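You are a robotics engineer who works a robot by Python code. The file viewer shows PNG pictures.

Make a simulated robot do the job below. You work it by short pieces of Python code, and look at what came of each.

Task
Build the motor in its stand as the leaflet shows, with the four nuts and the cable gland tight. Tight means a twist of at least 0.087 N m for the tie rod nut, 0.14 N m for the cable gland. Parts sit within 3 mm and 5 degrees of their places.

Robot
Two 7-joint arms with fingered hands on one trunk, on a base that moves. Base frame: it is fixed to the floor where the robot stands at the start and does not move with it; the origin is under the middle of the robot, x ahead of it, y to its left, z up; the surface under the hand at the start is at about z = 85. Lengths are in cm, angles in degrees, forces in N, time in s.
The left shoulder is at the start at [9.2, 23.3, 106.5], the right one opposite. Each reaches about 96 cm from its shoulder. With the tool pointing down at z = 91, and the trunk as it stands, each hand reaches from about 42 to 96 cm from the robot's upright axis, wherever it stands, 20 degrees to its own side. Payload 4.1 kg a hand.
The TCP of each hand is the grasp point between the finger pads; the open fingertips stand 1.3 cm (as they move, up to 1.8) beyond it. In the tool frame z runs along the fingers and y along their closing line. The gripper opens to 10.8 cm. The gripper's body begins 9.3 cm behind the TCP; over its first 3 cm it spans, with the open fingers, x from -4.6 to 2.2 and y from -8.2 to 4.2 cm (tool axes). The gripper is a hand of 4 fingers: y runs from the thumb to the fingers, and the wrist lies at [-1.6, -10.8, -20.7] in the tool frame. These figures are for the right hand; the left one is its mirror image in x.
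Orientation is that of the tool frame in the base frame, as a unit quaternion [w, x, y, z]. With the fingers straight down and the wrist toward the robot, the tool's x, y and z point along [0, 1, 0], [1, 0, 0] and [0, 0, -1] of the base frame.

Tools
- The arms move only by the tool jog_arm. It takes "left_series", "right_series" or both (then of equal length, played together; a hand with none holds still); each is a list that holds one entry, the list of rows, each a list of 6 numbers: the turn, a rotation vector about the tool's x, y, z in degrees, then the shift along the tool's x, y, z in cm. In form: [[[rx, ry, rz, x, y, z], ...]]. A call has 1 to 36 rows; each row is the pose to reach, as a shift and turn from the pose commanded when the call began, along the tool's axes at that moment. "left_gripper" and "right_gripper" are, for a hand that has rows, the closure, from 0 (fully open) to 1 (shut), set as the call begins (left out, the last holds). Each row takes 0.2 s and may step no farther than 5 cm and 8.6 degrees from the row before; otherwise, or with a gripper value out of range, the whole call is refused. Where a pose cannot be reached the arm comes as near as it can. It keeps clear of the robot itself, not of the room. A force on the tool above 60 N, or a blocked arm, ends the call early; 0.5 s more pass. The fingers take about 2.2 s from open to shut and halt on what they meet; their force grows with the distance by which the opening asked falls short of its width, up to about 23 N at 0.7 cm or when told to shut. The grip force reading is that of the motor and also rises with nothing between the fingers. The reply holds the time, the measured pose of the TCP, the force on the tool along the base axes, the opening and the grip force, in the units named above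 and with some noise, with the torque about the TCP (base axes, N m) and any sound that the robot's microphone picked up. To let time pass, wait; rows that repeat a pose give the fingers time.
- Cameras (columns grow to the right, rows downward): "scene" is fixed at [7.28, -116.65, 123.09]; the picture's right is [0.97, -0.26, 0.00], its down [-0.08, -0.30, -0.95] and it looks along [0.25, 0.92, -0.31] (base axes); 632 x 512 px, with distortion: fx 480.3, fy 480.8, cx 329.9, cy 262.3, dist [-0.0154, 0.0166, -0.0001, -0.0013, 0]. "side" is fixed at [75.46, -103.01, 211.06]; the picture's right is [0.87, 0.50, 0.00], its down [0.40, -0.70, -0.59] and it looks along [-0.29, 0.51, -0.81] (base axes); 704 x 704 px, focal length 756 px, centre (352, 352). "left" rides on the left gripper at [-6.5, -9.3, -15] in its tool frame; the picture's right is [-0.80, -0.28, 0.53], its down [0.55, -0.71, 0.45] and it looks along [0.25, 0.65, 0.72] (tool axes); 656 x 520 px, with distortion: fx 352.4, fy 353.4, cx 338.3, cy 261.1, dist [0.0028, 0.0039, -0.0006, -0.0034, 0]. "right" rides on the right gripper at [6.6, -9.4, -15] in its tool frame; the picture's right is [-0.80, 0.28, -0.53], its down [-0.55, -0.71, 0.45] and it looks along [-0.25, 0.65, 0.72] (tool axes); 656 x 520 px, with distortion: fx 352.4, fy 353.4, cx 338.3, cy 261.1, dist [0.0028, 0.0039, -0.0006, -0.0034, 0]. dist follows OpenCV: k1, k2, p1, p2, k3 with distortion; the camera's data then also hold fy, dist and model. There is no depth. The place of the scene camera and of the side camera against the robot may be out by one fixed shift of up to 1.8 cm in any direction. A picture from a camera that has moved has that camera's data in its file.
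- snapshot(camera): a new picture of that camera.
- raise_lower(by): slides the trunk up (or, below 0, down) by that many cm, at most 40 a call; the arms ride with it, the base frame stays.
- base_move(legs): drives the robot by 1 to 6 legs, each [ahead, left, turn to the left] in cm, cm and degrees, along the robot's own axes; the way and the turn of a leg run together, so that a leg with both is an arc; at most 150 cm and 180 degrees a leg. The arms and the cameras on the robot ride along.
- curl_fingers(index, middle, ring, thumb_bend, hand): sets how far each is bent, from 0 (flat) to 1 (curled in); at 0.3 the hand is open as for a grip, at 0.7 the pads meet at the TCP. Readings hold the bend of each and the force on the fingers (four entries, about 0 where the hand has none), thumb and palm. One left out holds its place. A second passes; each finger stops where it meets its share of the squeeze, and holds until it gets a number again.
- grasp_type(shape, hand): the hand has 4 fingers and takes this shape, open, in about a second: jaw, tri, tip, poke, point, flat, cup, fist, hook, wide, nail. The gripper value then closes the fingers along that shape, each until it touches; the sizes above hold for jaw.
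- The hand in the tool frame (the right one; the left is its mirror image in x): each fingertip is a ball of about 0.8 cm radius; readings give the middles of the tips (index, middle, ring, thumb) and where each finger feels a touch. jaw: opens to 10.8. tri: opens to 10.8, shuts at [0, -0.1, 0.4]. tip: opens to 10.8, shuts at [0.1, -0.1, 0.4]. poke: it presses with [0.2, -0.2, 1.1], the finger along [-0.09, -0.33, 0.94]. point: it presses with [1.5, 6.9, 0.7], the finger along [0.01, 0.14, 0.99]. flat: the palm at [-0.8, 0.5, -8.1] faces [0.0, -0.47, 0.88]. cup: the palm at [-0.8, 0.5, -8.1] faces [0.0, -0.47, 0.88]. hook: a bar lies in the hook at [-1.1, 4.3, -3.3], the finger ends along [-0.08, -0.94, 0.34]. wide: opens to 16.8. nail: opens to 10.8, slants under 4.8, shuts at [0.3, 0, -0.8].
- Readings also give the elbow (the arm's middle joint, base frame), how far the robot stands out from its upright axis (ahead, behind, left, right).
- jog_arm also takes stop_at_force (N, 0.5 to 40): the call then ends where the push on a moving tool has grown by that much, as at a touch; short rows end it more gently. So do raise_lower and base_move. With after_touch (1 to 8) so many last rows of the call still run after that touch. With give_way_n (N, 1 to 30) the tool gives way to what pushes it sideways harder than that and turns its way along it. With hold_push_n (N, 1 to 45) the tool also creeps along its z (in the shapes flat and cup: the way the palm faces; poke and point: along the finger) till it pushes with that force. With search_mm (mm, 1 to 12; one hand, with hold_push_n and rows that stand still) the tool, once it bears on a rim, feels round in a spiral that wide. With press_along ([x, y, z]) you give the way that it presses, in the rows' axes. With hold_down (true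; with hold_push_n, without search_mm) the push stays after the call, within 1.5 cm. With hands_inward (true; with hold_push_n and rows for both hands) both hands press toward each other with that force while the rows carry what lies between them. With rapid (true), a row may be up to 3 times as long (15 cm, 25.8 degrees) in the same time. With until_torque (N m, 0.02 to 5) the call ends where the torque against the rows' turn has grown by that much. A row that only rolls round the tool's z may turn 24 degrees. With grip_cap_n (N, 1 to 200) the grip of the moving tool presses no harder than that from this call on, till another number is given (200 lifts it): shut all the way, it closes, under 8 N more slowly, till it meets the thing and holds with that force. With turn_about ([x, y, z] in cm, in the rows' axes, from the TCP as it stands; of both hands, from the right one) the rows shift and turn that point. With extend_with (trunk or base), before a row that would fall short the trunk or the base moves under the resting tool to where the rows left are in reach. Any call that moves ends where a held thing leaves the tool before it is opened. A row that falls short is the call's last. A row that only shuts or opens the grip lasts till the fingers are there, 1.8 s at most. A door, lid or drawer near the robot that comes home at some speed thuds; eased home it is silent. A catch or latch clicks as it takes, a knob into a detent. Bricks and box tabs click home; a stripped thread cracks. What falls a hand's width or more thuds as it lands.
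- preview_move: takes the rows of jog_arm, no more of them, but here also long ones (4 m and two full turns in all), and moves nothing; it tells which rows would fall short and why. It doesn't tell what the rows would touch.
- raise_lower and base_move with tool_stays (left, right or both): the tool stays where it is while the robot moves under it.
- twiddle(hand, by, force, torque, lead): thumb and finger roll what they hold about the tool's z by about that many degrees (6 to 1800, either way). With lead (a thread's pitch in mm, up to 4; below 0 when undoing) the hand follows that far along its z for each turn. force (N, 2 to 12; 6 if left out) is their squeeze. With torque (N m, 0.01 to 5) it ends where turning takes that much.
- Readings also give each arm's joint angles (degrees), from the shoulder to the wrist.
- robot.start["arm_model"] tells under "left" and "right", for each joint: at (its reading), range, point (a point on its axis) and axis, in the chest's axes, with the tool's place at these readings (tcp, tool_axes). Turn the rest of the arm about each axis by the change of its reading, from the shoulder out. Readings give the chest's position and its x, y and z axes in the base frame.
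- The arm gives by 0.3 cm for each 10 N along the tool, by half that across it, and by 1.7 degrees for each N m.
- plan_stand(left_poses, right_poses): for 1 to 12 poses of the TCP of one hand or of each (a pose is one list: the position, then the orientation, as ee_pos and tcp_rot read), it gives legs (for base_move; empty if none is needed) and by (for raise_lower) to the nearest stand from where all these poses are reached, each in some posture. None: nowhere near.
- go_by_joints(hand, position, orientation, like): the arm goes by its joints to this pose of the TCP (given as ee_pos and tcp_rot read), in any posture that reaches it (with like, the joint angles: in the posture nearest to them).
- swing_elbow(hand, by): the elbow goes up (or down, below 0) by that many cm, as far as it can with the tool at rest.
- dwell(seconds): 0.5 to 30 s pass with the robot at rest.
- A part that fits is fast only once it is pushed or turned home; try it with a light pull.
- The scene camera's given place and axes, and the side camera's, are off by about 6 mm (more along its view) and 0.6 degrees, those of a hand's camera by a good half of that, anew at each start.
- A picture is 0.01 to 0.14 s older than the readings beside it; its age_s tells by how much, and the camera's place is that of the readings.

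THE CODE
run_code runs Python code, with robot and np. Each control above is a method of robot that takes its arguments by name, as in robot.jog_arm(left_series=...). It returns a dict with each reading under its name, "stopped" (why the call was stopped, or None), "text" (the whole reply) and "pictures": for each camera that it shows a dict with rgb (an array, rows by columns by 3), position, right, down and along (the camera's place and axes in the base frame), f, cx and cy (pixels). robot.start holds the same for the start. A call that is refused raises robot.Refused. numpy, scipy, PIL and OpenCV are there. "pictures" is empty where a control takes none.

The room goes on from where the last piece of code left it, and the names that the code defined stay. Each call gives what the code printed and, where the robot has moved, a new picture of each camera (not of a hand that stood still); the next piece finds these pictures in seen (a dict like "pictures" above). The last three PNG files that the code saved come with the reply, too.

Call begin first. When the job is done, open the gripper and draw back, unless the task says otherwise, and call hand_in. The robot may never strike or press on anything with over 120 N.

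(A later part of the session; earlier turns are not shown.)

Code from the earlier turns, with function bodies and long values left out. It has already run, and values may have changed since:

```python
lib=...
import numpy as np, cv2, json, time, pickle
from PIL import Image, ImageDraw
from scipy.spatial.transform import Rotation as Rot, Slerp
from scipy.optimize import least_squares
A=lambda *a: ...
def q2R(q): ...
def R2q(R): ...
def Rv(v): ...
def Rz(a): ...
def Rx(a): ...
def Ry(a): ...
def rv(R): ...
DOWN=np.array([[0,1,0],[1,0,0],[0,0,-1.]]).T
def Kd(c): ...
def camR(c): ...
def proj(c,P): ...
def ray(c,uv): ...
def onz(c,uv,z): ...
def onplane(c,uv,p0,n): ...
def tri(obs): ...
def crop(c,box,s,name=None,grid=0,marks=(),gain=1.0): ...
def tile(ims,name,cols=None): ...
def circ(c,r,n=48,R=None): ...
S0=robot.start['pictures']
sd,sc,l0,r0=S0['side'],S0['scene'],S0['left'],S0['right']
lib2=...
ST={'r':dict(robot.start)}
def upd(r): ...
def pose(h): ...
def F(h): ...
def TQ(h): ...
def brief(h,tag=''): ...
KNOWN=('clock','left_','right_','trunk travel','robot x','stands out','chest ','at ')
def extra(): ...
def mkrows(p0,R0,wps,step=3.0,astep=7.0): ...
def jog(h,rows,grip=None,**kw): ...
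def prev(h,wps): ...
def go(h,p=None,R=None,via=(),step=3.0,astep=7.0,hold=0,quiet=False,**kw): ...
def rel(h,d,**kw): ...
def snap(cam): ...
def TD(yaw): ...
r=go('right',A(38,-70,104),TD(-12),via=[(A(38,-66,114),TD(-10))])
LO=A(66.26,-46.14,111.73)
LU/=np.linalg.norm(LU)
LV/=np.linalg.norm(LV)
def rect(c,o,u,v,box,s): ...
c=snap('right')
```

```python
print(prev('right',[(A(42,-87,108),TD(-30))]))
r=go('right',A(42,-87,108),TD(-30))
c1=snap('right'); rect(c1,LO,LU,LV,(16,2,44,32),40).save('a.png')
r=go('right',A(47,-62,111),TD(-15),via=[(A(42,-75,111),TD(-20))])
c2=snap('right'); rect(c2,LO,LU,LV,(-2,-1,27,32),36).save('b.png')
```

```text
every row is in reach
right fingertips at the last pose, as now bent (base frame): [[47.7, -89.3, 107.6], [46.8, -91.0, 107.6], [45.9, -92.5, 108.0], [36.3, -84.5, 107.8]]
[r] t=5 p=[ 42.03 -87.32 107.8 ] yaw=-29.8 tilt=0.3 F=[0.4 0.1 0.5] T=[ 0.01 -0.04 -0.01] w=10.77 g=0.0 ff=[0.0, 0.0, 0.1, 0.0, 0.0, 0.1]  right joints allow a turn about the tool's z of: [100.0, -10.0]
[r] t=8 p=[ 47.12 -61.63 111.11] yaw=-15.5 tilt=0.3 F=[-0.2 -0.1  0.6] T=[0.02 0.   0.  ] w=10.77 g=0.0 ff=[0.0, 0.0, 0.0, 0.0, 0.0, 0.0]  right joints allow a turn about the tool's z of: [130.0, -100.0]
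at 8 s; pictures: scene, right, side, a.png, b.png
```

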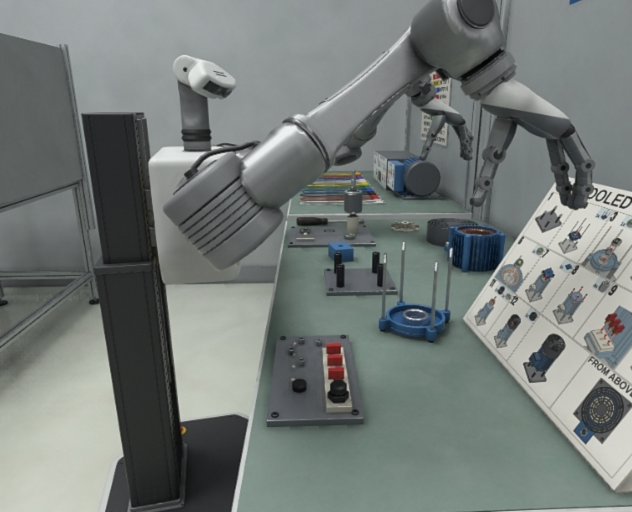

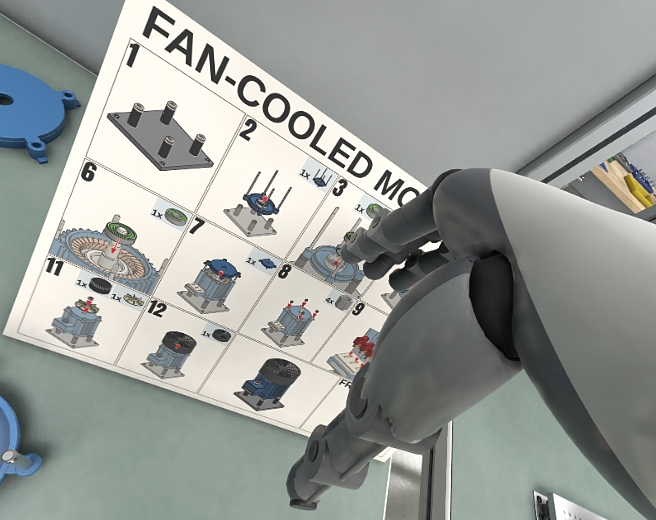

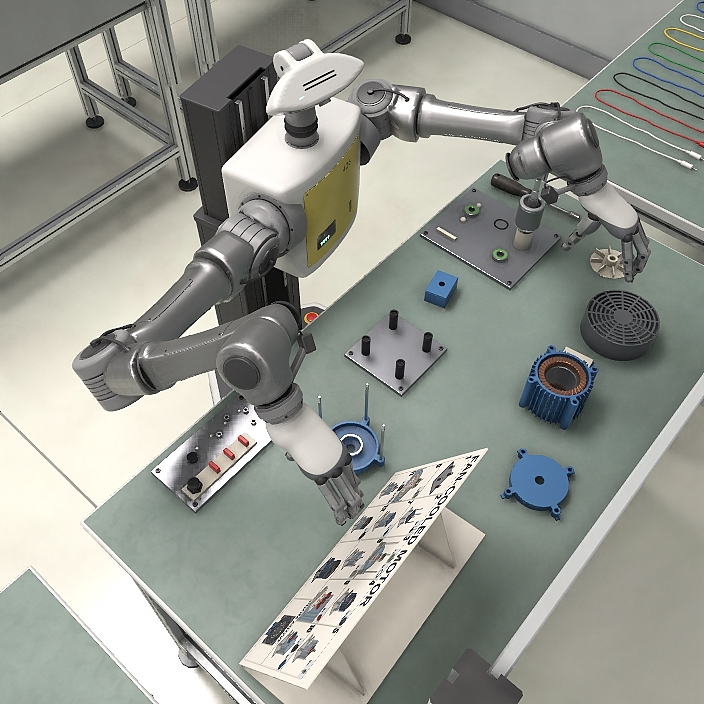

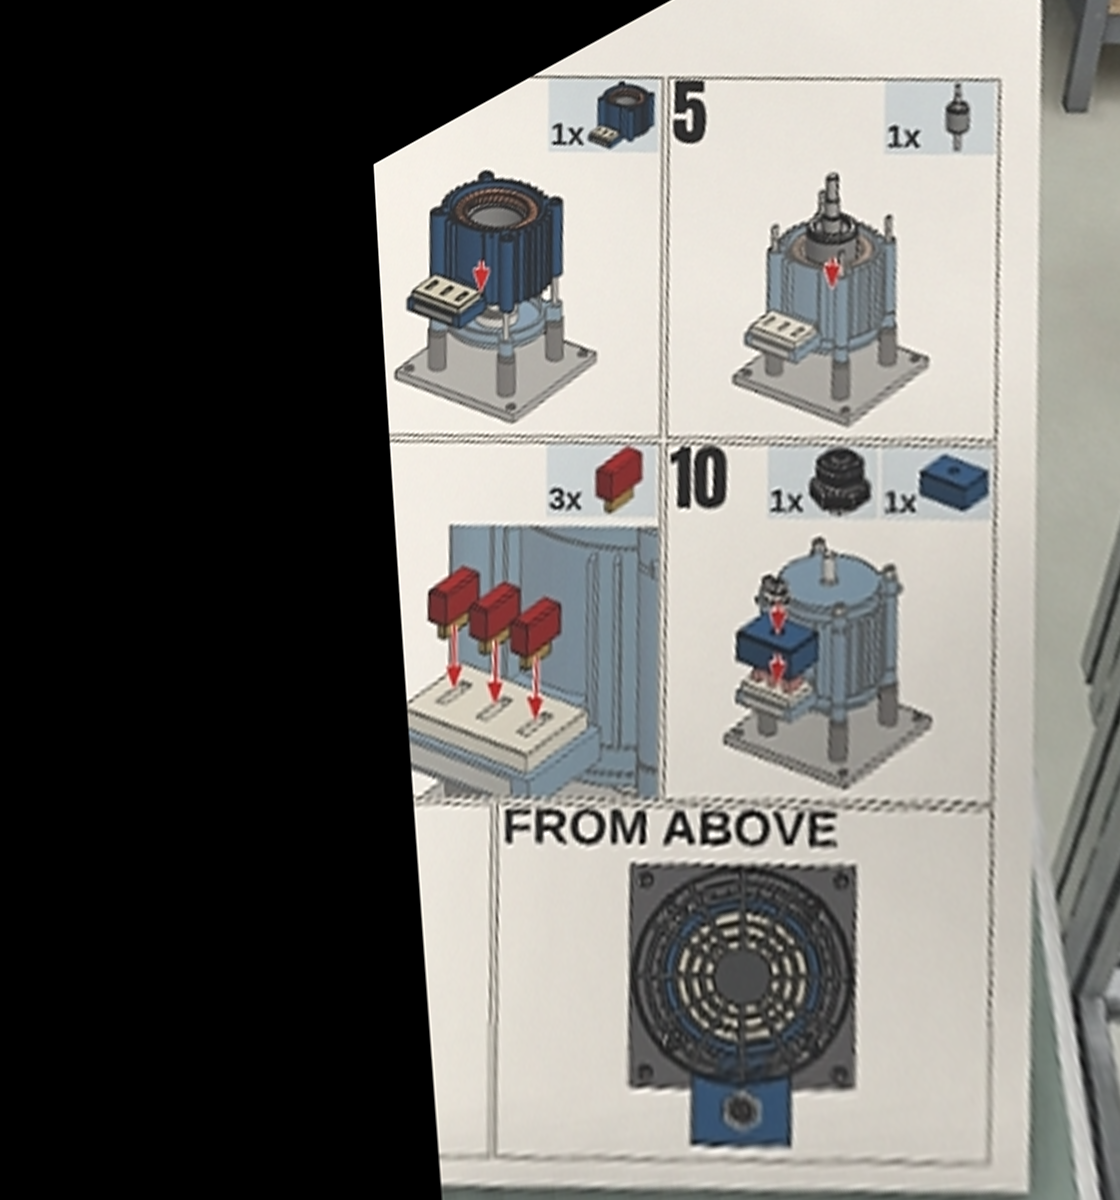

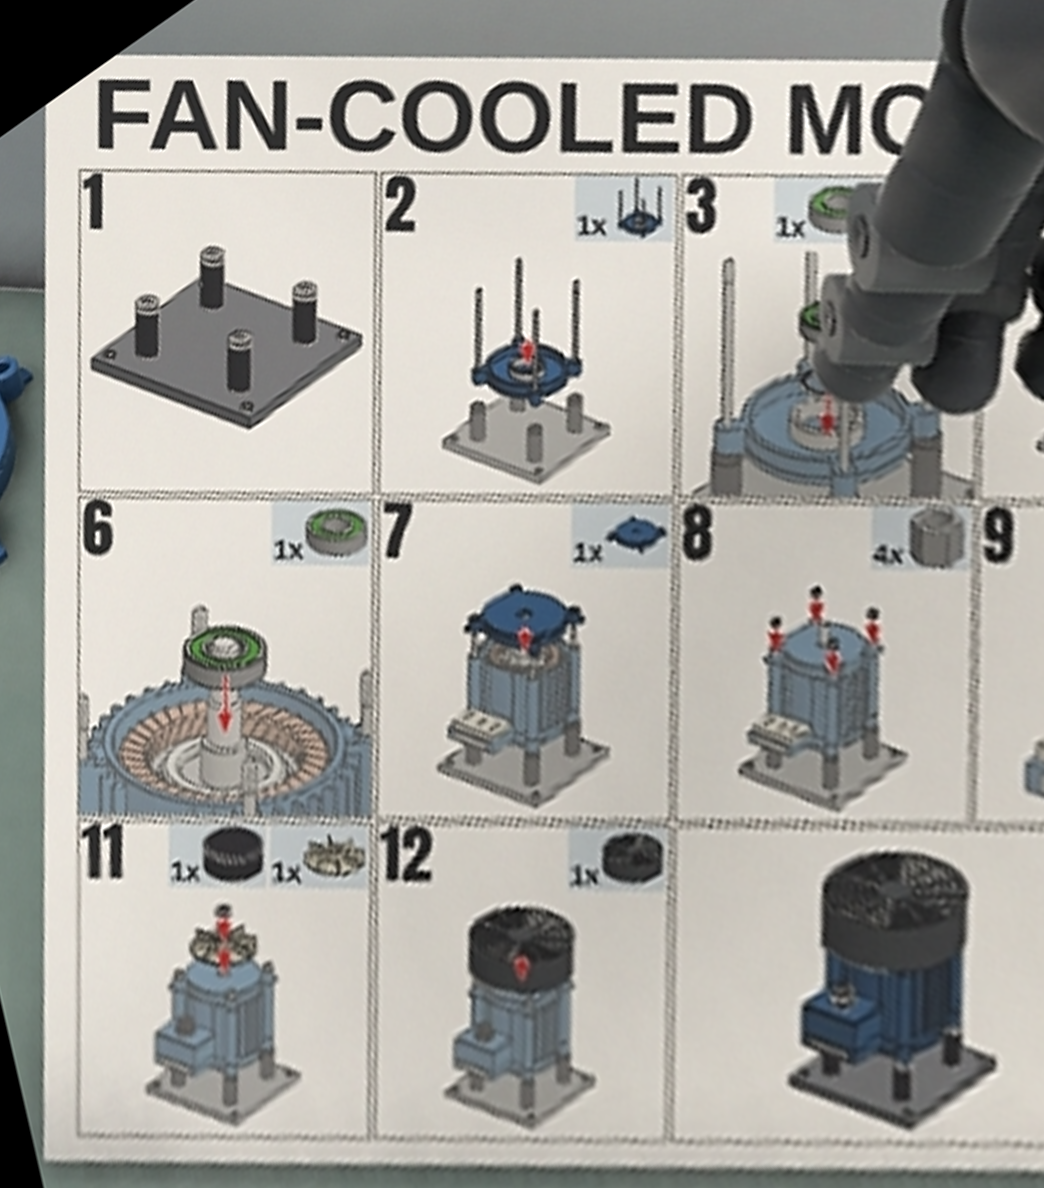

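```python
def shot(h):
    r=upd(robot.dwell(seconds=0.5))
    p,R=pose(h)
    c=snap(h); c=dict(c); c['tp']=p; c['tR']=R; c['hand']=h; c['q']=A(ST['r'][h+'_joint angles']); c['base']=A(ST['r']['robot x, y, heading'])
    return c
CAL=[]
def off(c): return c['tR'].T@(c['position']-c['tp']), rv((camR(c)@c['tR']).T@(camR(S0[c['hand']])@q2R(robot.start[c['hand']+'_tcp_rot'])))
for i in range(3):
    c=shot('right'); print(c['tp'],c['position'],*off(c))
CAL.append(c)
poses=[(A(42,-68,110),TD(-35)),(A(38,-74,106),TD(-20)@Rx(15)),(A(40,-72,112),Ry(-15)@TD(-15)),(A(42,-66,112),Rx(20)@TD(-20)),(A(40,-70,112),Rx(-20)@TD(-10)),(A(44,-58,112),TD(10)),(A(36,-76,110),TD(-45)),(A(44,-64,114),TD(-15))]
print(prev('right',poses))
```

```text
[ 47.08 -61.66 111.09] [ 39.87 -52.94 126.07] [  6.41  -9.29 -15.  ] [-0.13 -0.03 -0.08]
[ 47.07 -61.68 111.08] [ 39.86 -53.06 126.06] [  6.31  -9.27 -15.  ] [-0.1   0.02  0.03]
[ 47.12 -61.73 111.07] [ 39.86 -53.06 126.06] [  6.34  -9.33 -15.01] [-0.1   0.02  0.03]
every row is in reach
right fingertips at the last pose, as now bent (base frame): [[50.1, -64.7, 113.6], [49.7, -66.5, 113.6], [49.2, -68.3, 114.0], [37.9, -63.1, 113.8]]
at 9 s; pictures: scene, side
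```

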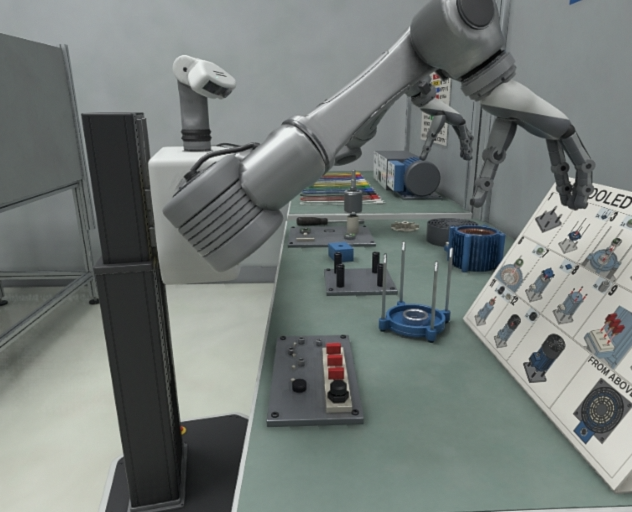

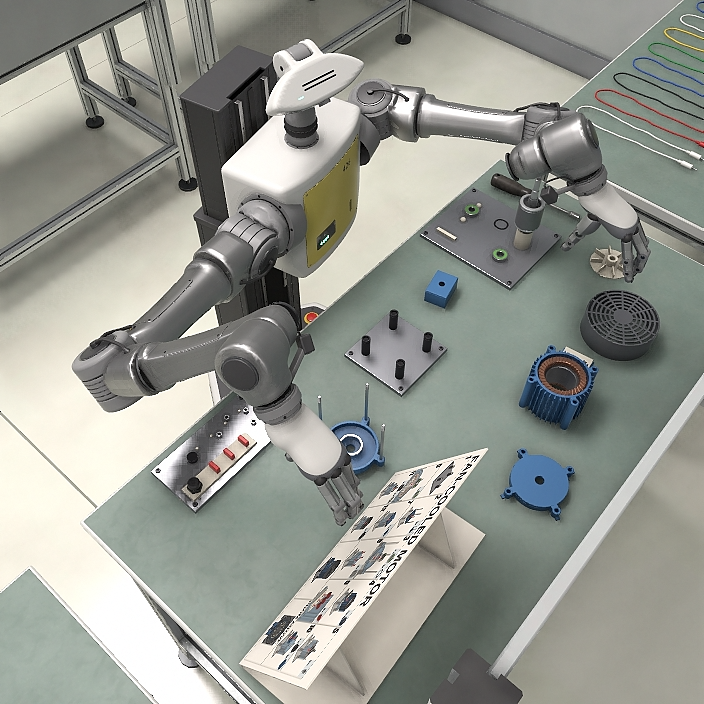

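```python
def avgpose(h,n=4):
    ps=[];Rs=[]
    for i in range(n):
        upd(robot.dwell(seconds=0.5)); p,R=pose(h); ps.append(p); Rs.append(R)
    return np.mean(ps,0), Rot.from_matrix(np.array(Rs)).mean().as_matrix(), np.array(ps), Rs
t0=time.time()
p,R,ps,Rs=avgpose('right',12); print(time.time()-t0, ps.std(0)*10, np.array([rv(R.T@x) for x in Rs]).std(0))
cs=[snap('right') for i in range(6)]
print(np.array([c['position'] for c in cs]))
def shot(h,n=4):
    upd(robot.dwell(seconds=0.5))
    p,R,_,_=avgpose(h,n)
    c=dict(snap(h)); c['tp']=p; c['tR']=R; c['hand']=h; c['q']=A(ST['r'][h+'_joint angles']); c['base']=A(ST['r']['robot x, y, heading'])
    return c
CAL=[shot('right')]
for p,R in poses:
    go('right',p,R,quiet=True); c=shot('right'); CAL.append(c); print(c['tp']-p, rv(R.T@c['tR']), *off(c))
tile([crop(c,(0,0,656,520),0.5) for c in CAL],'a.png',3)
```

```text
6.4753618240356445 [0. 0. 0.] [0. 0. 0.]
[[ 39.86 -53.06 126.06]
 [ 39.86 -53.06 126.06]
 [ 39.86 -53.06 126.06]
 [ 39.86 -53.06 126.06]
 [ 39.86 -53.06 126.06]
 [ 39.86 -53.06 126.06]]
[ 0.04  0.03 -0.06] [-0.26 -0.   -0.28] [  6.43  -9.22 -15.09] [0.02 0.03 0.14]
[-0.02 -0.13  0.16] [0.14 0.22 0.02] [  6.38  -9.31 -14.99] [ 0.1  -0.08  0.05]
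[-0.05  0.06 -0.19] [ 0.14 -0.27 -0.04] [  6.34  -9.17 -15.11] [0.11 0.08 0.07]
[ 0.02 -0.19  0.08] [-0.05  0.02 -0.  ] [  6.55  -9.26 -15.12] [-0.06 -0.03 -0.  ]
[-0.1   0.31  0.02] [-0.05  0.22 -0.1 ] [  6.36  -9.18 -14.95] [ 0.02 -0.25  0.12]
[ 0.1  -0.16  0.08] [-0.16 -0.01  0.02] [  6.42  -9.37 -15.17] [ 0.07 -0.04  0.07]
[-0.1   0.04 -0.14] [ 0.18 -0.42 -0.18] [  6.62  -9.2  -15.12] [-0.09 -0.    0.15]
[0.04 0.01 0.04] [-0.23  0.11  0.44] [  6.4   -9.1  -15.26] [ 0.08 -0.03  0.14]
at 50 s; pictures: scene, right, side, a.png
```

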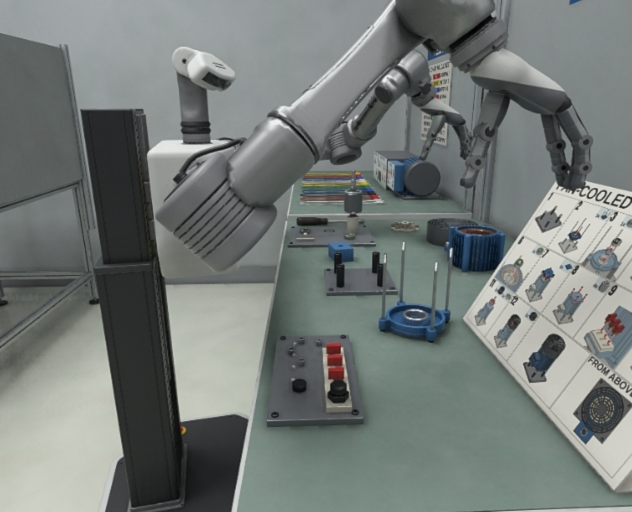

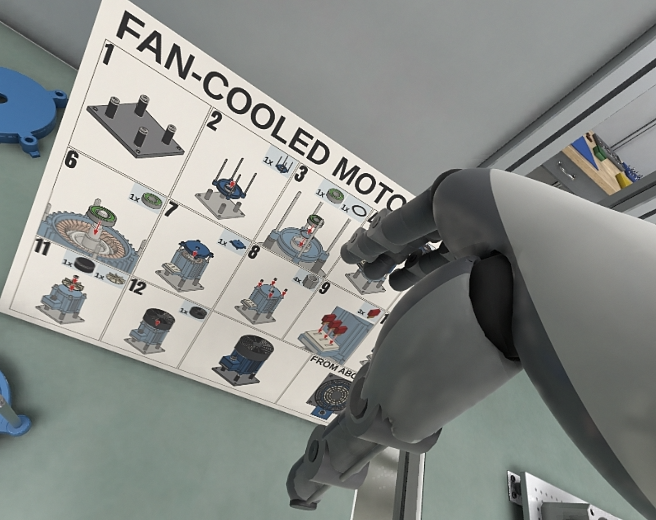

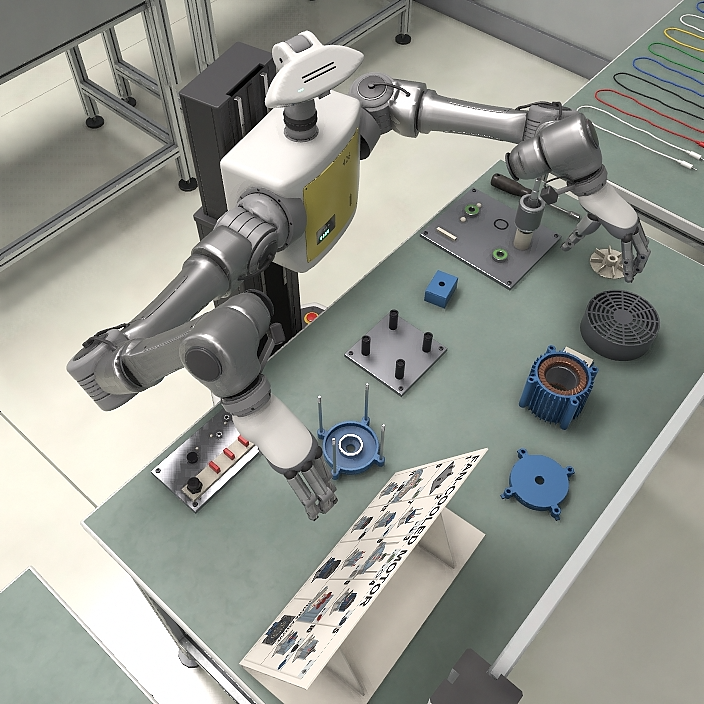

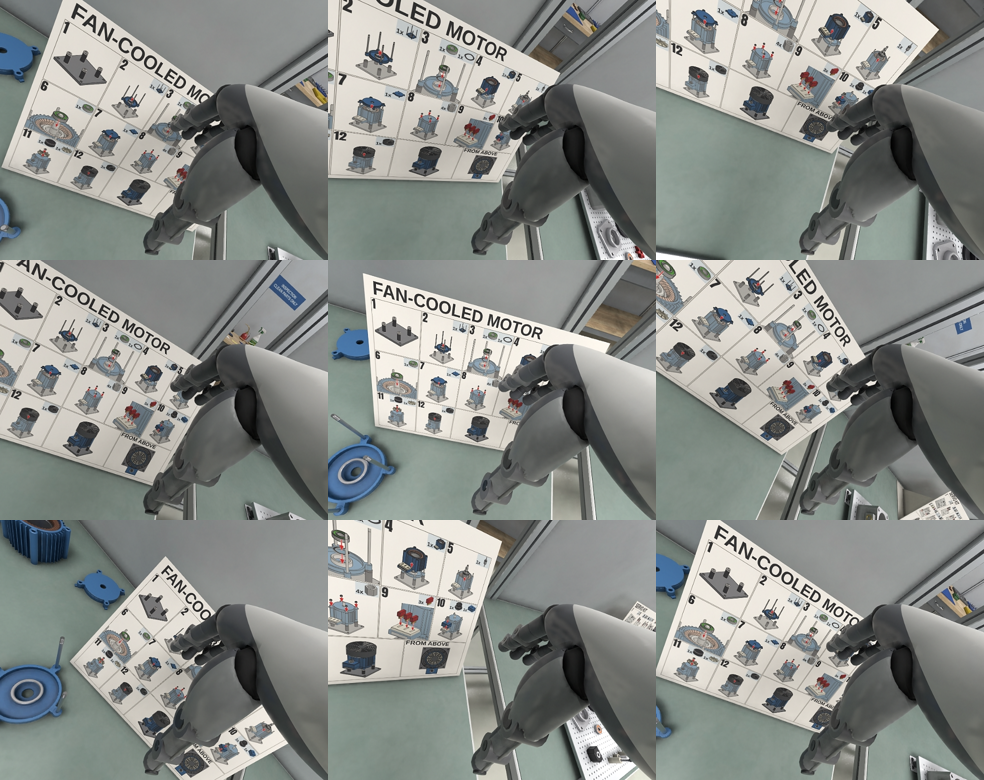

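```python
HM=np.zeros((520,656),np.uint8)
cv2.fillPoly(HM,[np.array([(330,250),(370,205),(440,160),(500,160),(656,205),(656,520),(600,520),(515,385),(450,440),(380,490),(310,520),(275,510),(300,430),(345,380),(375,300)])],255)
s=20; box=(-1,-1,44,32)
def rectmap(c):
    xs=np.arange(box[0],box[2],1/s); ys=np.arange(box[1],box[3],1/s)
    X,Y=np.meshgrid(xs,ys); P=LO+X[...,None]*LU+Y[...,None]*LV
    uv=proj(c,P.reshape(-1,3)).reshape(len(ys),len(xs),2).astype(np.float32)
    g=cv2.remap(cv2.cvtColor(c['rgb'],cv2.COLOR_RGB2GRAY),uv[...,0],uv[...,1],cv2.INTER_CUBIC)
    m=cv2.remap(255-HM,uv[...,0],uv[...,1],cv2.INTER_NEAREST)
    m[(X<1)|(X>41)|(Y<1)|(Y>29)]=0
    m=cv2.erode(m,np.ones((31,31),np.uint8))
    return g,m,uv
RM=[rectmap(c) for c in CAL]
ref=3
g0,m0,uv0=RM[ref]
pts=cv2.goodFeaturesToTrack(cv2.GaussianBlur(g0,(0,0),2),300,0.02,18,mask=m0,blockSize=11).reshape(-1,2)
obs=[]
sift=cv2.SIFT_create(); k0,d0=sift.detectAndCompute(g0,m0)
def samp(uv,p): return cv2.remap(uv,np.float32([[p[0]]]),np.float32([[p[1]]]),cv2.INTER_LINEAR)[0,0] if False else A([__import__('scipy.ndimage',fromlist=['x']).map_coordinates(uv[...,k],[[p[1]],[p[0]]],order=1)[0] for k in (0,1)])
for i,(g,m,uv) in enumerate(RM):
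    if i==ref:
        for j,p in enumerate(pts): obs.append((i,j,*samp(uv,p)))
        continue
    k,d=sift.detectAndCompute(g,m)
    mt=[a for a,b in cv2.BFMatcher().knnMatch(d0,d,k=2) if a.distance<0.75*b.distance]
    H,inl=cv2.findHomography(np.float32([k0[a.queryIdx].pt for a in mt]),np.float32([k[a.trainIdx].pt for a in mt]),cv2.RANSAC,2)
    gw=cv2.warpPerspective(g,H,g.shape[::-1],flags=cv2.WARP_INVERSE_MAP|cv2.INTER_CUBIC); mw=cv2.warpPerspective(m,H,g.shape[::-1],flags=cv2.WARP_INVERSE_MAP|cv2.INTER_NEAREST)
    nb=lambda x:np.clip(128+1.5*(cv2.GaussianBlur(x.astype(np.float32),(0,0),1.5)-cv2.GaussianBlur(x.astype(np.float32),(0,0),10)),0,255).astype(np.uint8)
    p1,st,err=cv2.calcOpticalFlowPyrLK(nb(g0),nb(gw),pts,None,winSize=(25,25),maxLevel=1)
    n=0
    for j,(p,q) in enumerate(zip(pts,p1)):
        if st[j] and np.linalg.norm(p-q)<2.5 and mw[int(p[1]),int(p[0])]>0:
            qq=cv2.perspectiveTransform(q.reshape(1,1,2),H).ravel(); obs.append((i,j,*samp(uv,qq))); n+=1
    print(i,inl.sum(),n)
obs=np.array(obs); XY=pts/s+A(box[0],box[1])
def mkcam(c,R,p):
    d=dict(c); d['right'],d['down'],d['along']=R; d['position']=p; return d
LN=np.cross(LU,LV); N=len(CAL)
from scipy.sparse import lil_matrix
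def res(x):
    xy=XY+x[6*N:].reshape(-1,2); P=LO+xy[:,:1]*LU+xy[:,1:]*LV; out=np.zeros((len(obs),2))
    for i,c in enumerate(CAL):
        k=obs[:,0]==i; cc=mkcam(c,camR(c)@Rv(x[6*i:6*i+3]).T,c['position']+x[6*i+3:6*i+6])
        out[k]=proj(cc,P[obs[k,1].astype(int)])-obs[k,2:]
    return np.r_[out.ravel(),x*0.01]
x=least_squares(res,np.zeros(6*N+2*len(XY)),loss='soft_l1',f_scale=0.3,max_nfev=25).x
print('rms',res(x)[:2*len(obs)].std())
BA=[(camR(c)@Rv(x[6*i:6*i+3]).T,c['position']+x[6*i+3:6*i+6]) for i,c in enumerate(CAL)]
# hand-eye against given camera poses / tcp readings
C0={h:(camR(S0[h])@q2R(robot.start[h+'_tcp_rot'])) for h in ('left','right')}
def he(y,src):
    out=[]
    for c,(Rb,pb) in zip(CAL,BA):
        Rw=Rv(y[6:9]); pt=Rw@(pb-LO)*(1+y[12]/100)+LO+y[9:12]; Rt=Rb@Rw.T
        if src=='cam': R=Rv(y[:3])@camR(c); p=c['position']+camR(c).T@y[3:6]
        else: R=Rv(y[:3])@C0['right']@c['tR'].T; p=c['tp']+c['tR']@(A(6.45,-9.25,-15.1)+y[3:6])
        out.append(np.r_[(pt-p),rv(Rt.T@R)*0.5])
    return np.array(out)
for src in ('cam','tcp'):
    o=least_squares(lambda y:he(y,src).ravel(),np.zeros(13)); print(src,o.x); print(he(o.x,src))
```

```text
0 421 128
1 619 190
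2 456 138
4 439 155
5 726 205
6 254 89
7 385 118
8 569 168
rms 0.04673192046772567
cam [-0.34  0.   -0.08 -0.04 -0.22  0.49 -0.19 -0.92 -0.11 -0.43 -0.41  0.39 -2.44]
[[ 0.04  0.04  0.08  0.02  0.02  0.05]
 [ 0.01 -0.02  0.01  0.    0.01  0.03]
 [ 0.03  0.07  0.04 -0.02 -0.03 -0.03]
 [-0.07  0.01 -0.04 -0.02 -0.05  0.  ]
 [-0.04  0.02  0.03 -0.    0.06 -0.01]
 [ 0.03 -0.02  0.03  0.03  0.   -0.04]
 [ 0.02 -0.04 -0.05  0.02 -0.02  0.04]
 [-0.01 -0.08  0.   -0.03  0.02 -0.05]
 [-0.    0.03 -0.1  -0.    0.02  0.02]]
tcp [-0.23 -0.05 -0.13  0.18  0.36  0.58 -0.18 -0.9  -0.14 -0.5  -0.22  0.09 -2.47]
[[-0.06 -0.   -0.    0.03 -0.04  0.08]
 [-0.04 -0.02  0.    0.03 -0.    0.  ]
 [-0.02  0.04 -0.09 -0.02  0.01 -0.  ]
 [-0.1  -0.07 -0.01  0.05 -0.02  0.02]
 [-0.04  0.05  0.01 -0.01  0.01  0.01]
 [ 0.1  -0.01 -0.02 -0.07  0.03 -0.06]
 [-0.02 -0.01  0.03  0.02 -0.    0.04]
 [ 0.05  0.04  0.03 -0.06 -0.03 -0.08]
 [ 0.14 -0.02  0.06  0.01  0.05 -0.  ]]
at 50 s; pictures: none, as the robot has not moved
```

```python
lib3=r'''
AM=robot.start['arm_model']
def fk(h,q,full=False):
    m=AM[h]; R=np.eye(3); t=np.zeros(3); pts=[]; axs=[]
    for i in range(7):
        a=A(m['axis'][i]); p=A(m['point'][i]); pts.append(R@p+t); axs.append(R@a)
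        Ri=Rv(a*(q[i]-m['at'][i])); t=R@(p-Ri@p)+t; R=R@Ri
    P=R@A(m['tcp'])+t; T=R@A(m['tool_axes']).T
    return (P,T,pts,axs) if full else (P,T)
def chest(): return A(ST['r']['chest position']),A(ST['r']['chest axes']).T
def ik(h,p,R,q0,cp=None,cR=None):
    if cp is None: cp,cR=chest()
    pl=cR.T@(A(p)-cp); Rl=cR.T@R; rg=A(AM[h]['range']); q=A(q0).copy(); lo=rg[:,0]+3; hi=rg[:,1]-3
    for it in range(80):
        P,T,pts,axs=fk(h,q,True)
        e=np.r_[pl-P,np.radians(rv(Rl@T.T))*30]
        if np.linalg.norm(e)<0.05: return q,0
        J=np.array([np.r_[np.cross(a,P-x),a*30] for a,x in zip(axs,pts)]).T
        w=np.ones(7)
        for k in range(2):
            Jw=J*w; dq=w*np.degrees(Jw.T@np.linalg.solve(Jw@Jw.T+np.eye(6)*2,e))
            w[((q<=lo+.01)&(dq<0))|((q>=hi-.01)&(dq>0))]=0
        dq*=min(1,15/(abs(dq).max()+1e-9)); q=np.clip(q+dq,lo,hi)
    return q,np.linalg.norm(e)
'''
open('lib3.py','w').write(lib3); exec(lib3)
q=ST['r']['right_joint angles']; cp,cR=chest(); P,T=fk('right',q); print(cR@P+cp,pose('right')[0])
qs=A(robot.start['right_joint angles'])
for back in (0,12,22):
  for up in (0,12,25):
    cp=A(0.4-back,-0.25,104.35+up); line=f'back {back} up {up}: '
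    for n,p in dict(stLo=(38,-19,91),stHi=(38,-19,110),tray=(18,-52,87),es=(74,-31,88),sta=(71,-13,92)).items():
        ok=[y for y in range(-90,181,30) if min(ik('right',p,TD(y),s,cp,np.eye(3))[1] for s in (qs,A(40,60,0,100,60,-80,y*0.5)))<0.1]
        line+=f' {n}:{(min(ok),max(ok),len(ok)) if ok else None}'
    print(line)
```

```text
[ 43.79 -63.65 114.43] [ 44.04 -63.99 114.04]
back 0 up 0:  stLo:(90, 150, 3) stHi:(-90, 150, 5) tray:(60, 120, 3) es:(-90, 90, 7) sta:(-60, 120, 7)
back 0 up 12:  stLo:(60, 150, 4) stHi:(120, 150, 2) tray:(30, 150, 5) es:(-90, 90, 7) sta:(-60, 150, 8)
back 0 up 25:  stLo:(-60, 150, 5) stHi:(90, 150, 3) tray:(-90, 150, 9) es:(-90, 90, 7) sta:(-90, 120, 8)
back 12 up 0:  stLo:(-90, 150, 7) stHi:(-90, 120, 8) tray:(30, 150, 5) es:(-60, 30, 4) sta:(-60, 60, 5)
back 12 up 12:  stLo:(-60, 150, 5) stHi:(-90, 150, 8) tray:(-90, 150, 7) es:(-60, 30, 4) sta:(-60, 60, 5)
back 12 up 25:  stLo:(-60, 150, 8) stHi:(-60, 150, 6) tray:(-90, 150, 9) es:(-30, 0, 2) sta:(-60, 60, 5)
back 22 up 0:  stLo:(-60, 150, 8) stHi:(-90, 120, 8) tray:(-90, 150, 7) es:None sta:None
back 22 up 12:  stLo:(-60, 150, 8) stHi:(-90, 150, 9) tray:(-90, 150, 9) es:None sta:None
back 22 up 25:  stLo:(-90, 180, 10) stHi:(-60, 150, 8) tray:(-90, 150, 9) es:None sta:None
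at 50 s; pictures: none, as the robot has not moved
```

```python
r=upd(robot.raise_lower(by=12)); brief('right')
r=upd(robot.base_move(legs=[[-18,8,0]])); brief('right'); brief('left'); print(r['robot x, y, heading'],r['chest position'],r['chest axes'])
print(prev('right',[(A(40,-62,114),TD(-15))]))
go('right',A(40,-62,114),TD(-15))
oc=least_squares(lambda y:he(y,'cam').ravel(),np.zeros(13)).x
ot=least_squares(lambda y:he(y,'tcp').ravel(),np.zeros(13)).x
xy=XY+x[6*N:].reshape(-1,2); PL=LO+xy[:,:1]*LU+xy[:,1:]*LV
PLW=(Rv(oc[6:9])@(PL-LO).T).T*(1+oc[12]/100)+LO+oc[9:12]
def leafpose(c):
    g,m,uv=rectmap(c); k,d=sift.detectAndCompute(g,m)
    mt=[a for a,b in cv2.BFMatcher().knnMatch(d0,d,k=2) if a.distance<0.75*b.distance]
    H,inl=cv2.findHomography(np.float32([k0[a.queryIdx].pt for a in mt]),np.float32([k[a.trainIdx].pt for a in mt]),cv2.RANSAC,2)
    gw=cv2.warpPerspective(g,H,g.shape[::-1],flags=cv2.WARP_INVERSE_MAP|cv2.INTER_CUBIC); mw=cv2.warpPerspective(m,H,g.shape[::-1],flags=cv2.WARP_INVERSE_MAP|cv2.INTER_NEAREST)
    p1,st,err=cv2.calcOpticalFlowPyrLK(nb(g0),nb(gw),pts,None,winSize=(25,25),maxLevel=1)
    J=[];U=[]
    for j,(p,q) in enumerate(zip(pts,p1)):
        if st[j] and np.linalg.norm(p-q)<2.5 and mw[int(p[1]),int(p[0])]>0:
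            J.append(j); U.append(samp(uv,cv2.perspectiveTransform(q.reshape(1,1,2),H).ravel()))
    f=lambda y:(proj(mkcam(c,camR(c)@Rv(y[:3]).T,c['position']+y[3:]),PLW[J])-np.array(U)).ravel()
    o=least_squares(f,np.zeros(6),loss='soft_l1',f_scale=0.3)
    return o.x,len(J),o.fun.std()
def corr(c): return mkcam(c,Rv(oc[:3])@camR(c),c['position']+camR(c).T@oc[3:6])
c=shot('right',1); print(leafpose(corr(c))); print(leafpose(corr(CAL[0])))
```

```text
[r] t=52 p=[ 44.13 -63.99 126.01] yaw=-15.4 tilt=0.3 F=[ 0.6 -0.3 -0.7] T=[-0.02  0.01 -0.01] w=10.77 g=0.0 ff=[0.1, 0.0, 0.1, 0.1, 0.0, 0.1]  
[r] t=54 p=[ 26.11 -56.19 126.02] yaw=-15.7 tilt=0.1 F=[ 0.  -0.5  0.1] T=[0.01 0.03 0.  ] w=10.77 g=0.1 ff=[0.0, 0.1, 0.1, 0.0, 0.0, 0.0]  
[l] t=54 p=[ 49.64   7.33 122.49] yaw=-0.2 tilt=0.3 F=[ 0.7 -0.5 -0.3] T=[-0.04  0.    0.  ] w=10.77 g=0.1 ff=[0.0, 0.0, 0.0, 0.0, 0.1, 0.1]  
[-18.07, 8.19, -0.1] [-17.43, 7.81, 117.75] [[1.0, -0.004, -0.0039], [0.004, 1.0, 0.0024], [0.0039, -0.0024, 1.0]]
every row is in reach
right fingertips at the last pose, as now bent (base frame): [[46.0, -62.6, 113.7], [45.6, -64.5, 113.7], [45.1, -66.2, 114.1], [33.8, -61.0, 113.9]]
[r] t=57 p=[ 39.97 -61.85 114.1 ] yaw=-15.1 tilt=0.1 F=[0.4 0.6 0.3] T=[ 0.01 -0.01 -0.01] w=10.78 g=0.0 ff=[0.0, 0.0, 0.1, 0.0, 0.0, 0.0]  right joints allow a turn about the tool's z of: [100.0, -40.0]
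(array([ 0.01,  0.02,  0.07,  0.01, -0.02,  0.11]), 154, np.float64(0.04588190011123996))
(array([0.05, 0.04, 0.11, 0.04, 0.04, 0.08]), 127, np.float64(0.047181991579558824))
at 58 s; pictures: scene, right, left, side
```

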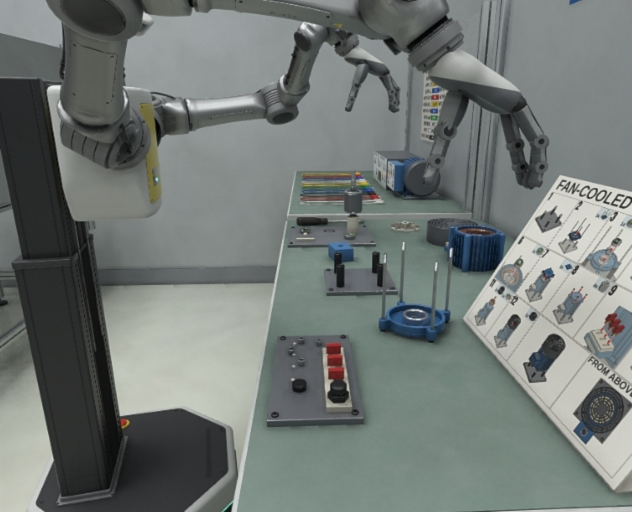

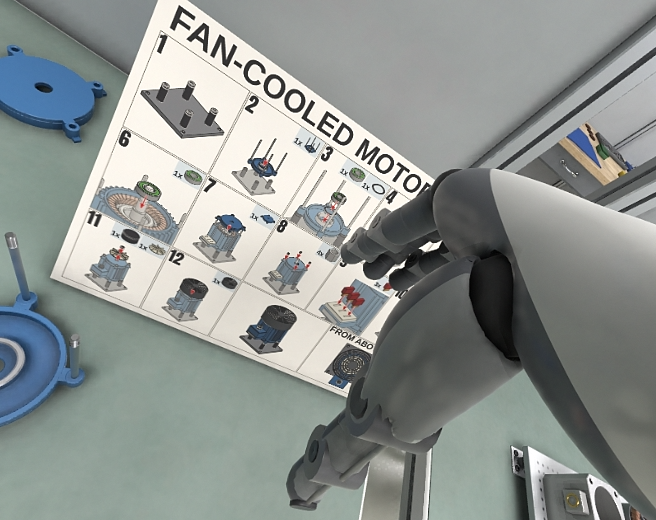

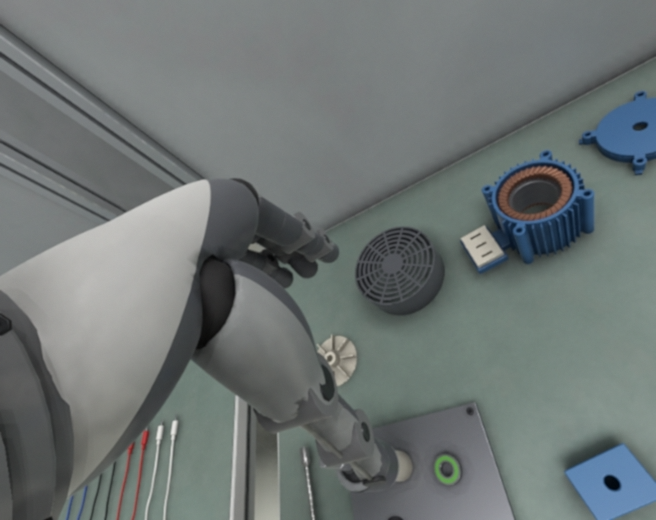

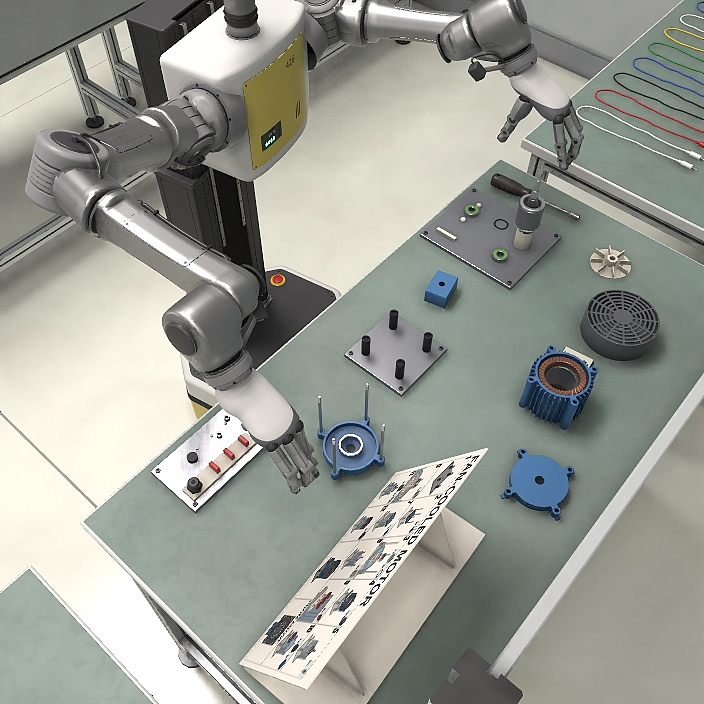

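```python
HE={'right':dict(Rc=Rv(ot[:3])@C0['right'], pc=A(6.45,-9.25,-15.1)+ot[3:6], oc=oc[:6].copy()),
    'left':dict(Rc=C0['left'],pc=A(-6.55,-9.27,-15.04),oc=np.zeros(6))}
lib4=r'''
def mkcam(c,R,p):
    d=dict(c); d['right'],d['down'],d['along']=R; d['position']=A(p); return d
def toolcam(h):
    return mkcam({k:v for k,v in S0[h].items() if k!='rgb'},HE[h]['Rc'],HE[h]['pc'])
def camat(h,p,R): return mkcam(toolcam(h),HE[h]['Rc']@R.T,A(p)+R@HE[h]['pc'])
def fuse(c,w=0.6):
    """pose of camera from its own data (weight w) and from the tool reading"""
    h=c['hand']; o=HE[h]['oc']; g=c['raw']
    R1=Rv(o[:3])@g[0]; p1=g[1]+g[0].T@o[3:6]
    R2=HE[h]['Rc']@c['tR0'].T; p2=c['tp0']+c['tR0']@HE[h]['pc']
    R=Rv(rv(R1@R2.T)*w)@R2; p=w*p1+(1-w)*p2
    d=mkcam(c,R,p); d['tR']=R.T@HE[h]['Rc']; d['tp']=p-d['tR']@HE[h]['pc']
    return d
def shot(h,wait=0.5):
    if wait: upd(robot.dwell(seconds=wait))
    p,R=pose(h); c=dict(snap(h)); c['tp0']=p; c['tR0']=R; c['hand']=h; c['raw']=(camR(c),A(c['position']))
    c['q']=A(ST['r'][h+'_joint angles']); c['tips']=A(ST['r'][h+'_fingertips']); c['bend']=A(ST['r'][h+'_bend'])
    return fuse(c)
def lookpose(h,P,R,z,uv):
    v=R@ray(toolcam(h),uv); co=R@HE[h]['pc']; P=A(P)
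    t=(P[2]-(z+co[2]))/v[2]
    return P-v*t-co
def top(c,ctr,z,half,s,yaw=0):
    """ortho view on plane z, up = +x (turned by yaw), right = -y"""
    u=Rz(yaw)@A(0,-1,0); v=Rz(yaw)@A(-1,0,0); o=A(ctr[0],ctr[1],z)
    xs=(np.arange(int(2*half*s))+.5)/s-half
    X,Y=np.meshgrid(xs,xs); P=o+X[...,None]*u+Y[...,None]*v
    uv=proj(c,P.reshape(-1,3)).reshape(len(xs),len(xs),2).astype(np.float32)
    return Image.fromarray(cv2.remap(c['rgb'],uv[...,0],uv[...,1],cv2.INTER_CUBIC))
'''
open('lib4.py','w').write(lib4); exec(lib4)
SH=[]
ps=[(lookpose('right',(41,-43.4,88),TD(y),z,uv),TD(y)) for y,z,uv in [(-20,104,(160,330)),(30,104,(170,300)),(80,104,(170,300))]]
print([p for p,_ in ps]); print(prev('right',ps))
for p,R in ps:
    go('right',p,R); SH.append(shot('right'))
tile([crop(c,(0,100,340,520),1.6,grid=50) for c in SH],'a.png')
```

```text
[array([ 36.59, -50.33, 104.  ]), array([ 41.64, -53.21, 104.  ]), array([ 48.92, -49.21, 104.  ])]
right hand would fall short: row 5, 6 (row 5: joint 1, 2 at its end (1 is at the shoulder); short by 1.4 cm and 8.0 degrees; another posture of the arm reaches the last pose; with extend_with the robot looks for a place from which the rows are in reach)
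right fingertips at the last pose, as now bent (base frame): [[49.0, -43.1, 103.6], [50.9, -43.4, 103.6], [52.7, -43.7, 104.0], [48.5, -55.4, 103.8]]
[r] t=60 p=[ 36.33 -50.52 103.94] yaw=-20.0 tilt=0.4 F=[ 0.7 -0.4  0.1] T=[-0.01 -0.02 -0.02] w=10.78 g=0.1 ff=[0.1, 0.0, 0.1, 0.0, 0.0, 0.0]  right joints allow a turn about the tool's z of: [120.0, -200.0]
[r] t=63 p=[ 41.72 -53.12 103.9 ] yaw=30.3 tilt=0.1 F=[ 0.2 -0.9  0. ] T=[-0.06  0.02 -0.04] w=10.78 g=0.2 ff=[0.0, 0.1, 0.0, 0.0, 0.0, 0.0]  right joints allow a turn about the tool's z of: [40.0, 0.0]
[r] t=65 p=[ 42.75 -52.4  104.07] yaw=37.4 tilt=0.3 F=[-0.7 -0.4 -0.5] T=[ 0.01  0.   -0.02] w=10.78 g=0.1 ff=[0.0, 0.1, 0.1, 0.0, 0.0, 0.0]  right hand out of reach, approached as far as the arm can: row 2 (row 2: joint 1, 5 at its end (1 is at the shoulder); short by 0.9 cm and 5.0 degrees) | right joints allow a turn about the tool's z of: [40.0, 0.0]
at 66 s; pictures: scene, right, side, a.png
```

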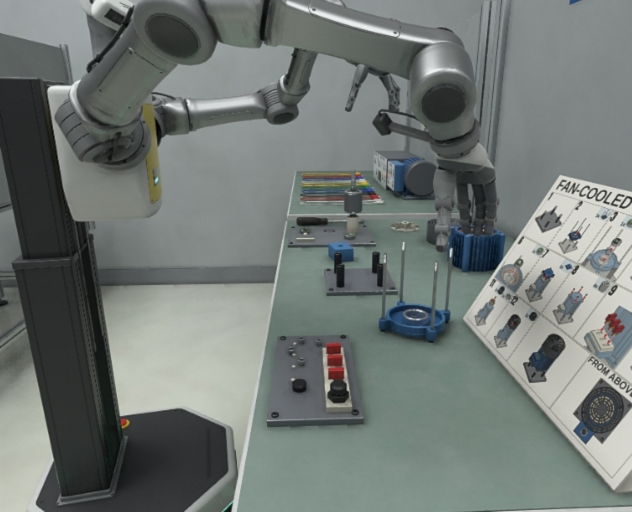

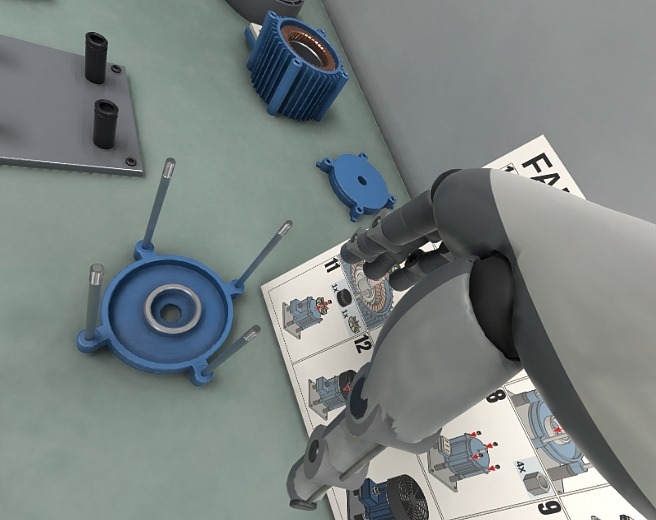

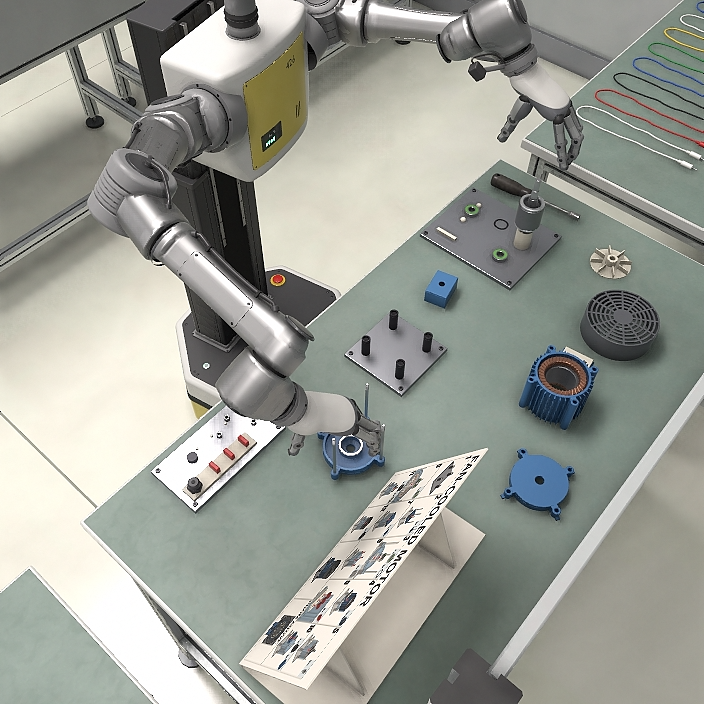

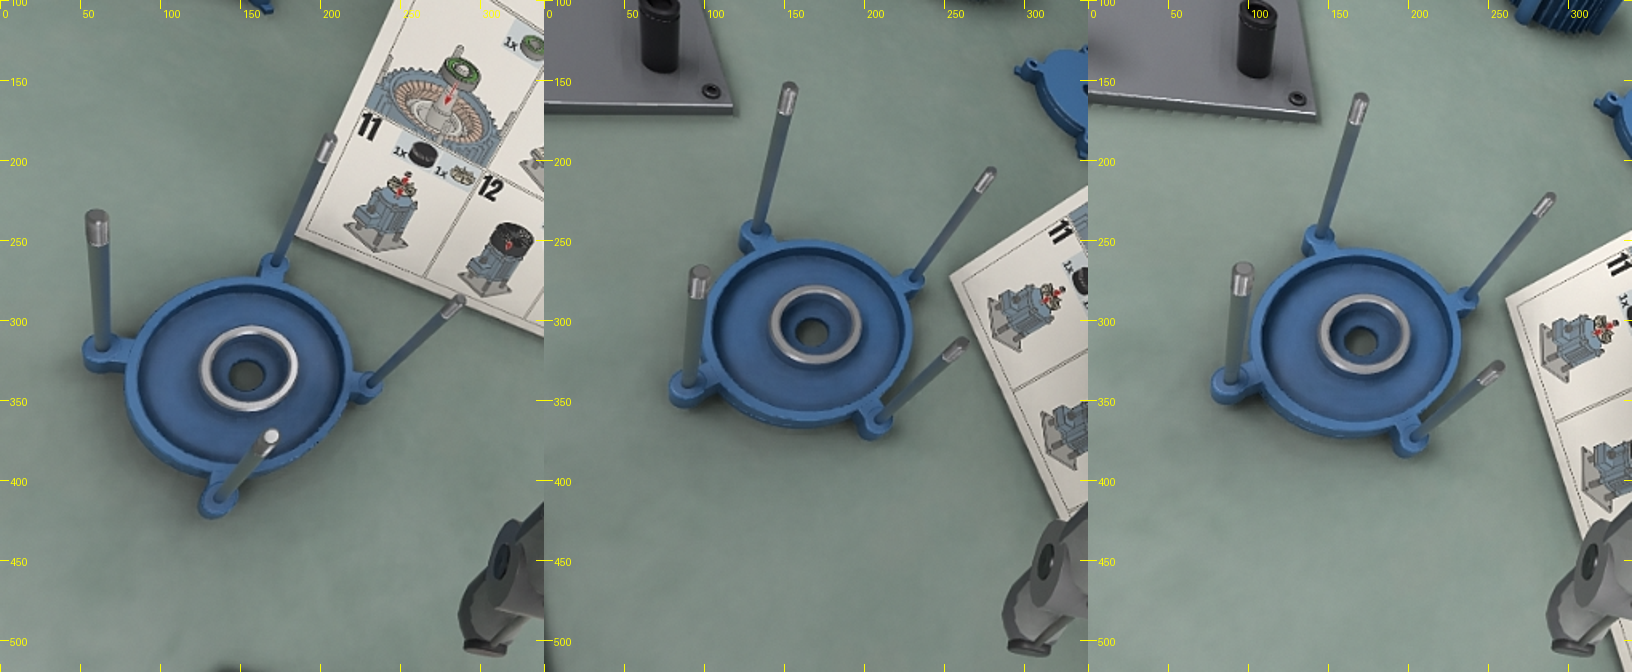

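```python
print(ST['r']['right_joint angles'],ST['r']['right_elbow'],ST['r']['chest position'])
go('right',A(40,-50,108),TD(10))
print(ST['r']['right_joint angles'],ST['r']['right_elbow'])
r=upd(robot.swing_elbow(hand='right',by=-25)); brief('right')
print(ST['r']['right_joint angles'],ST['r']['right_elbow'])
ps=[(lookpose('right',(41,-43.4,88),TD(y),z,uv),TD(y)) for y,z,uv in [(80,104,(170,300))]]
print(prev('right',ps))
```

```text
[-65.1, 134.0, 42.7, 63.7, 162.6, -54.9, -63.9] [5.23, -45.63, 134.54] [-17.47, 7.81, 117.79]
[r] t=68 p=[ 40.01 -49.96 108.01] yaw=10.1 tilt=0.4 F=[ 0.  -0.1 -0.5] T=[ 0.03  0.01 -0.02] w=10.78 g=0.0 ff=[0.1, 0.0, 0.0, 0.0, 0.0, 0.1]  right joints allow a turn about the tool's z of: [20.0, -50.0]
[-27.7, 129.1, 11.5, 95.1, 134.5, -33.0, -12.0] [-2.54, -46.27, 139.67]
[r] t=69 p=[ 39.96 -49.99 108.04] yaw=10.1 tilt=0.4 F=[0.2 0.4 0.4] T=[ 0.01 -0.01 -0.03] w=10.78 g=0.1 ff=[0.0, 0.1, 0.0, 0.0, 0.1, 0.0]  right hand out of reach, approached as far as the arm can: row 1
[-54.2, 116.4, 49.9, 96.5, 110.8, -44.3, 1.6] [-4.62, -50.37, 132.99]
right hand would fall short: row 2, 3 (row 2: joint 1, 5 at its end (1 is at the shoulder); short by 1.9 cm and 13.0 degrees; another posture of the arm reaches the last pose; with extend_with the robot looks for a place from which the rows are in reach)
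right fingertips at the last pose, as now bent (base frame): [[49.2, -43.2, 103.6], [51.1, -43.4, 103.6], [52.9, -43.7, 104.0], [48.7, -55.5, 103.7]]
at 69 s; pictures: scene, right, side
```

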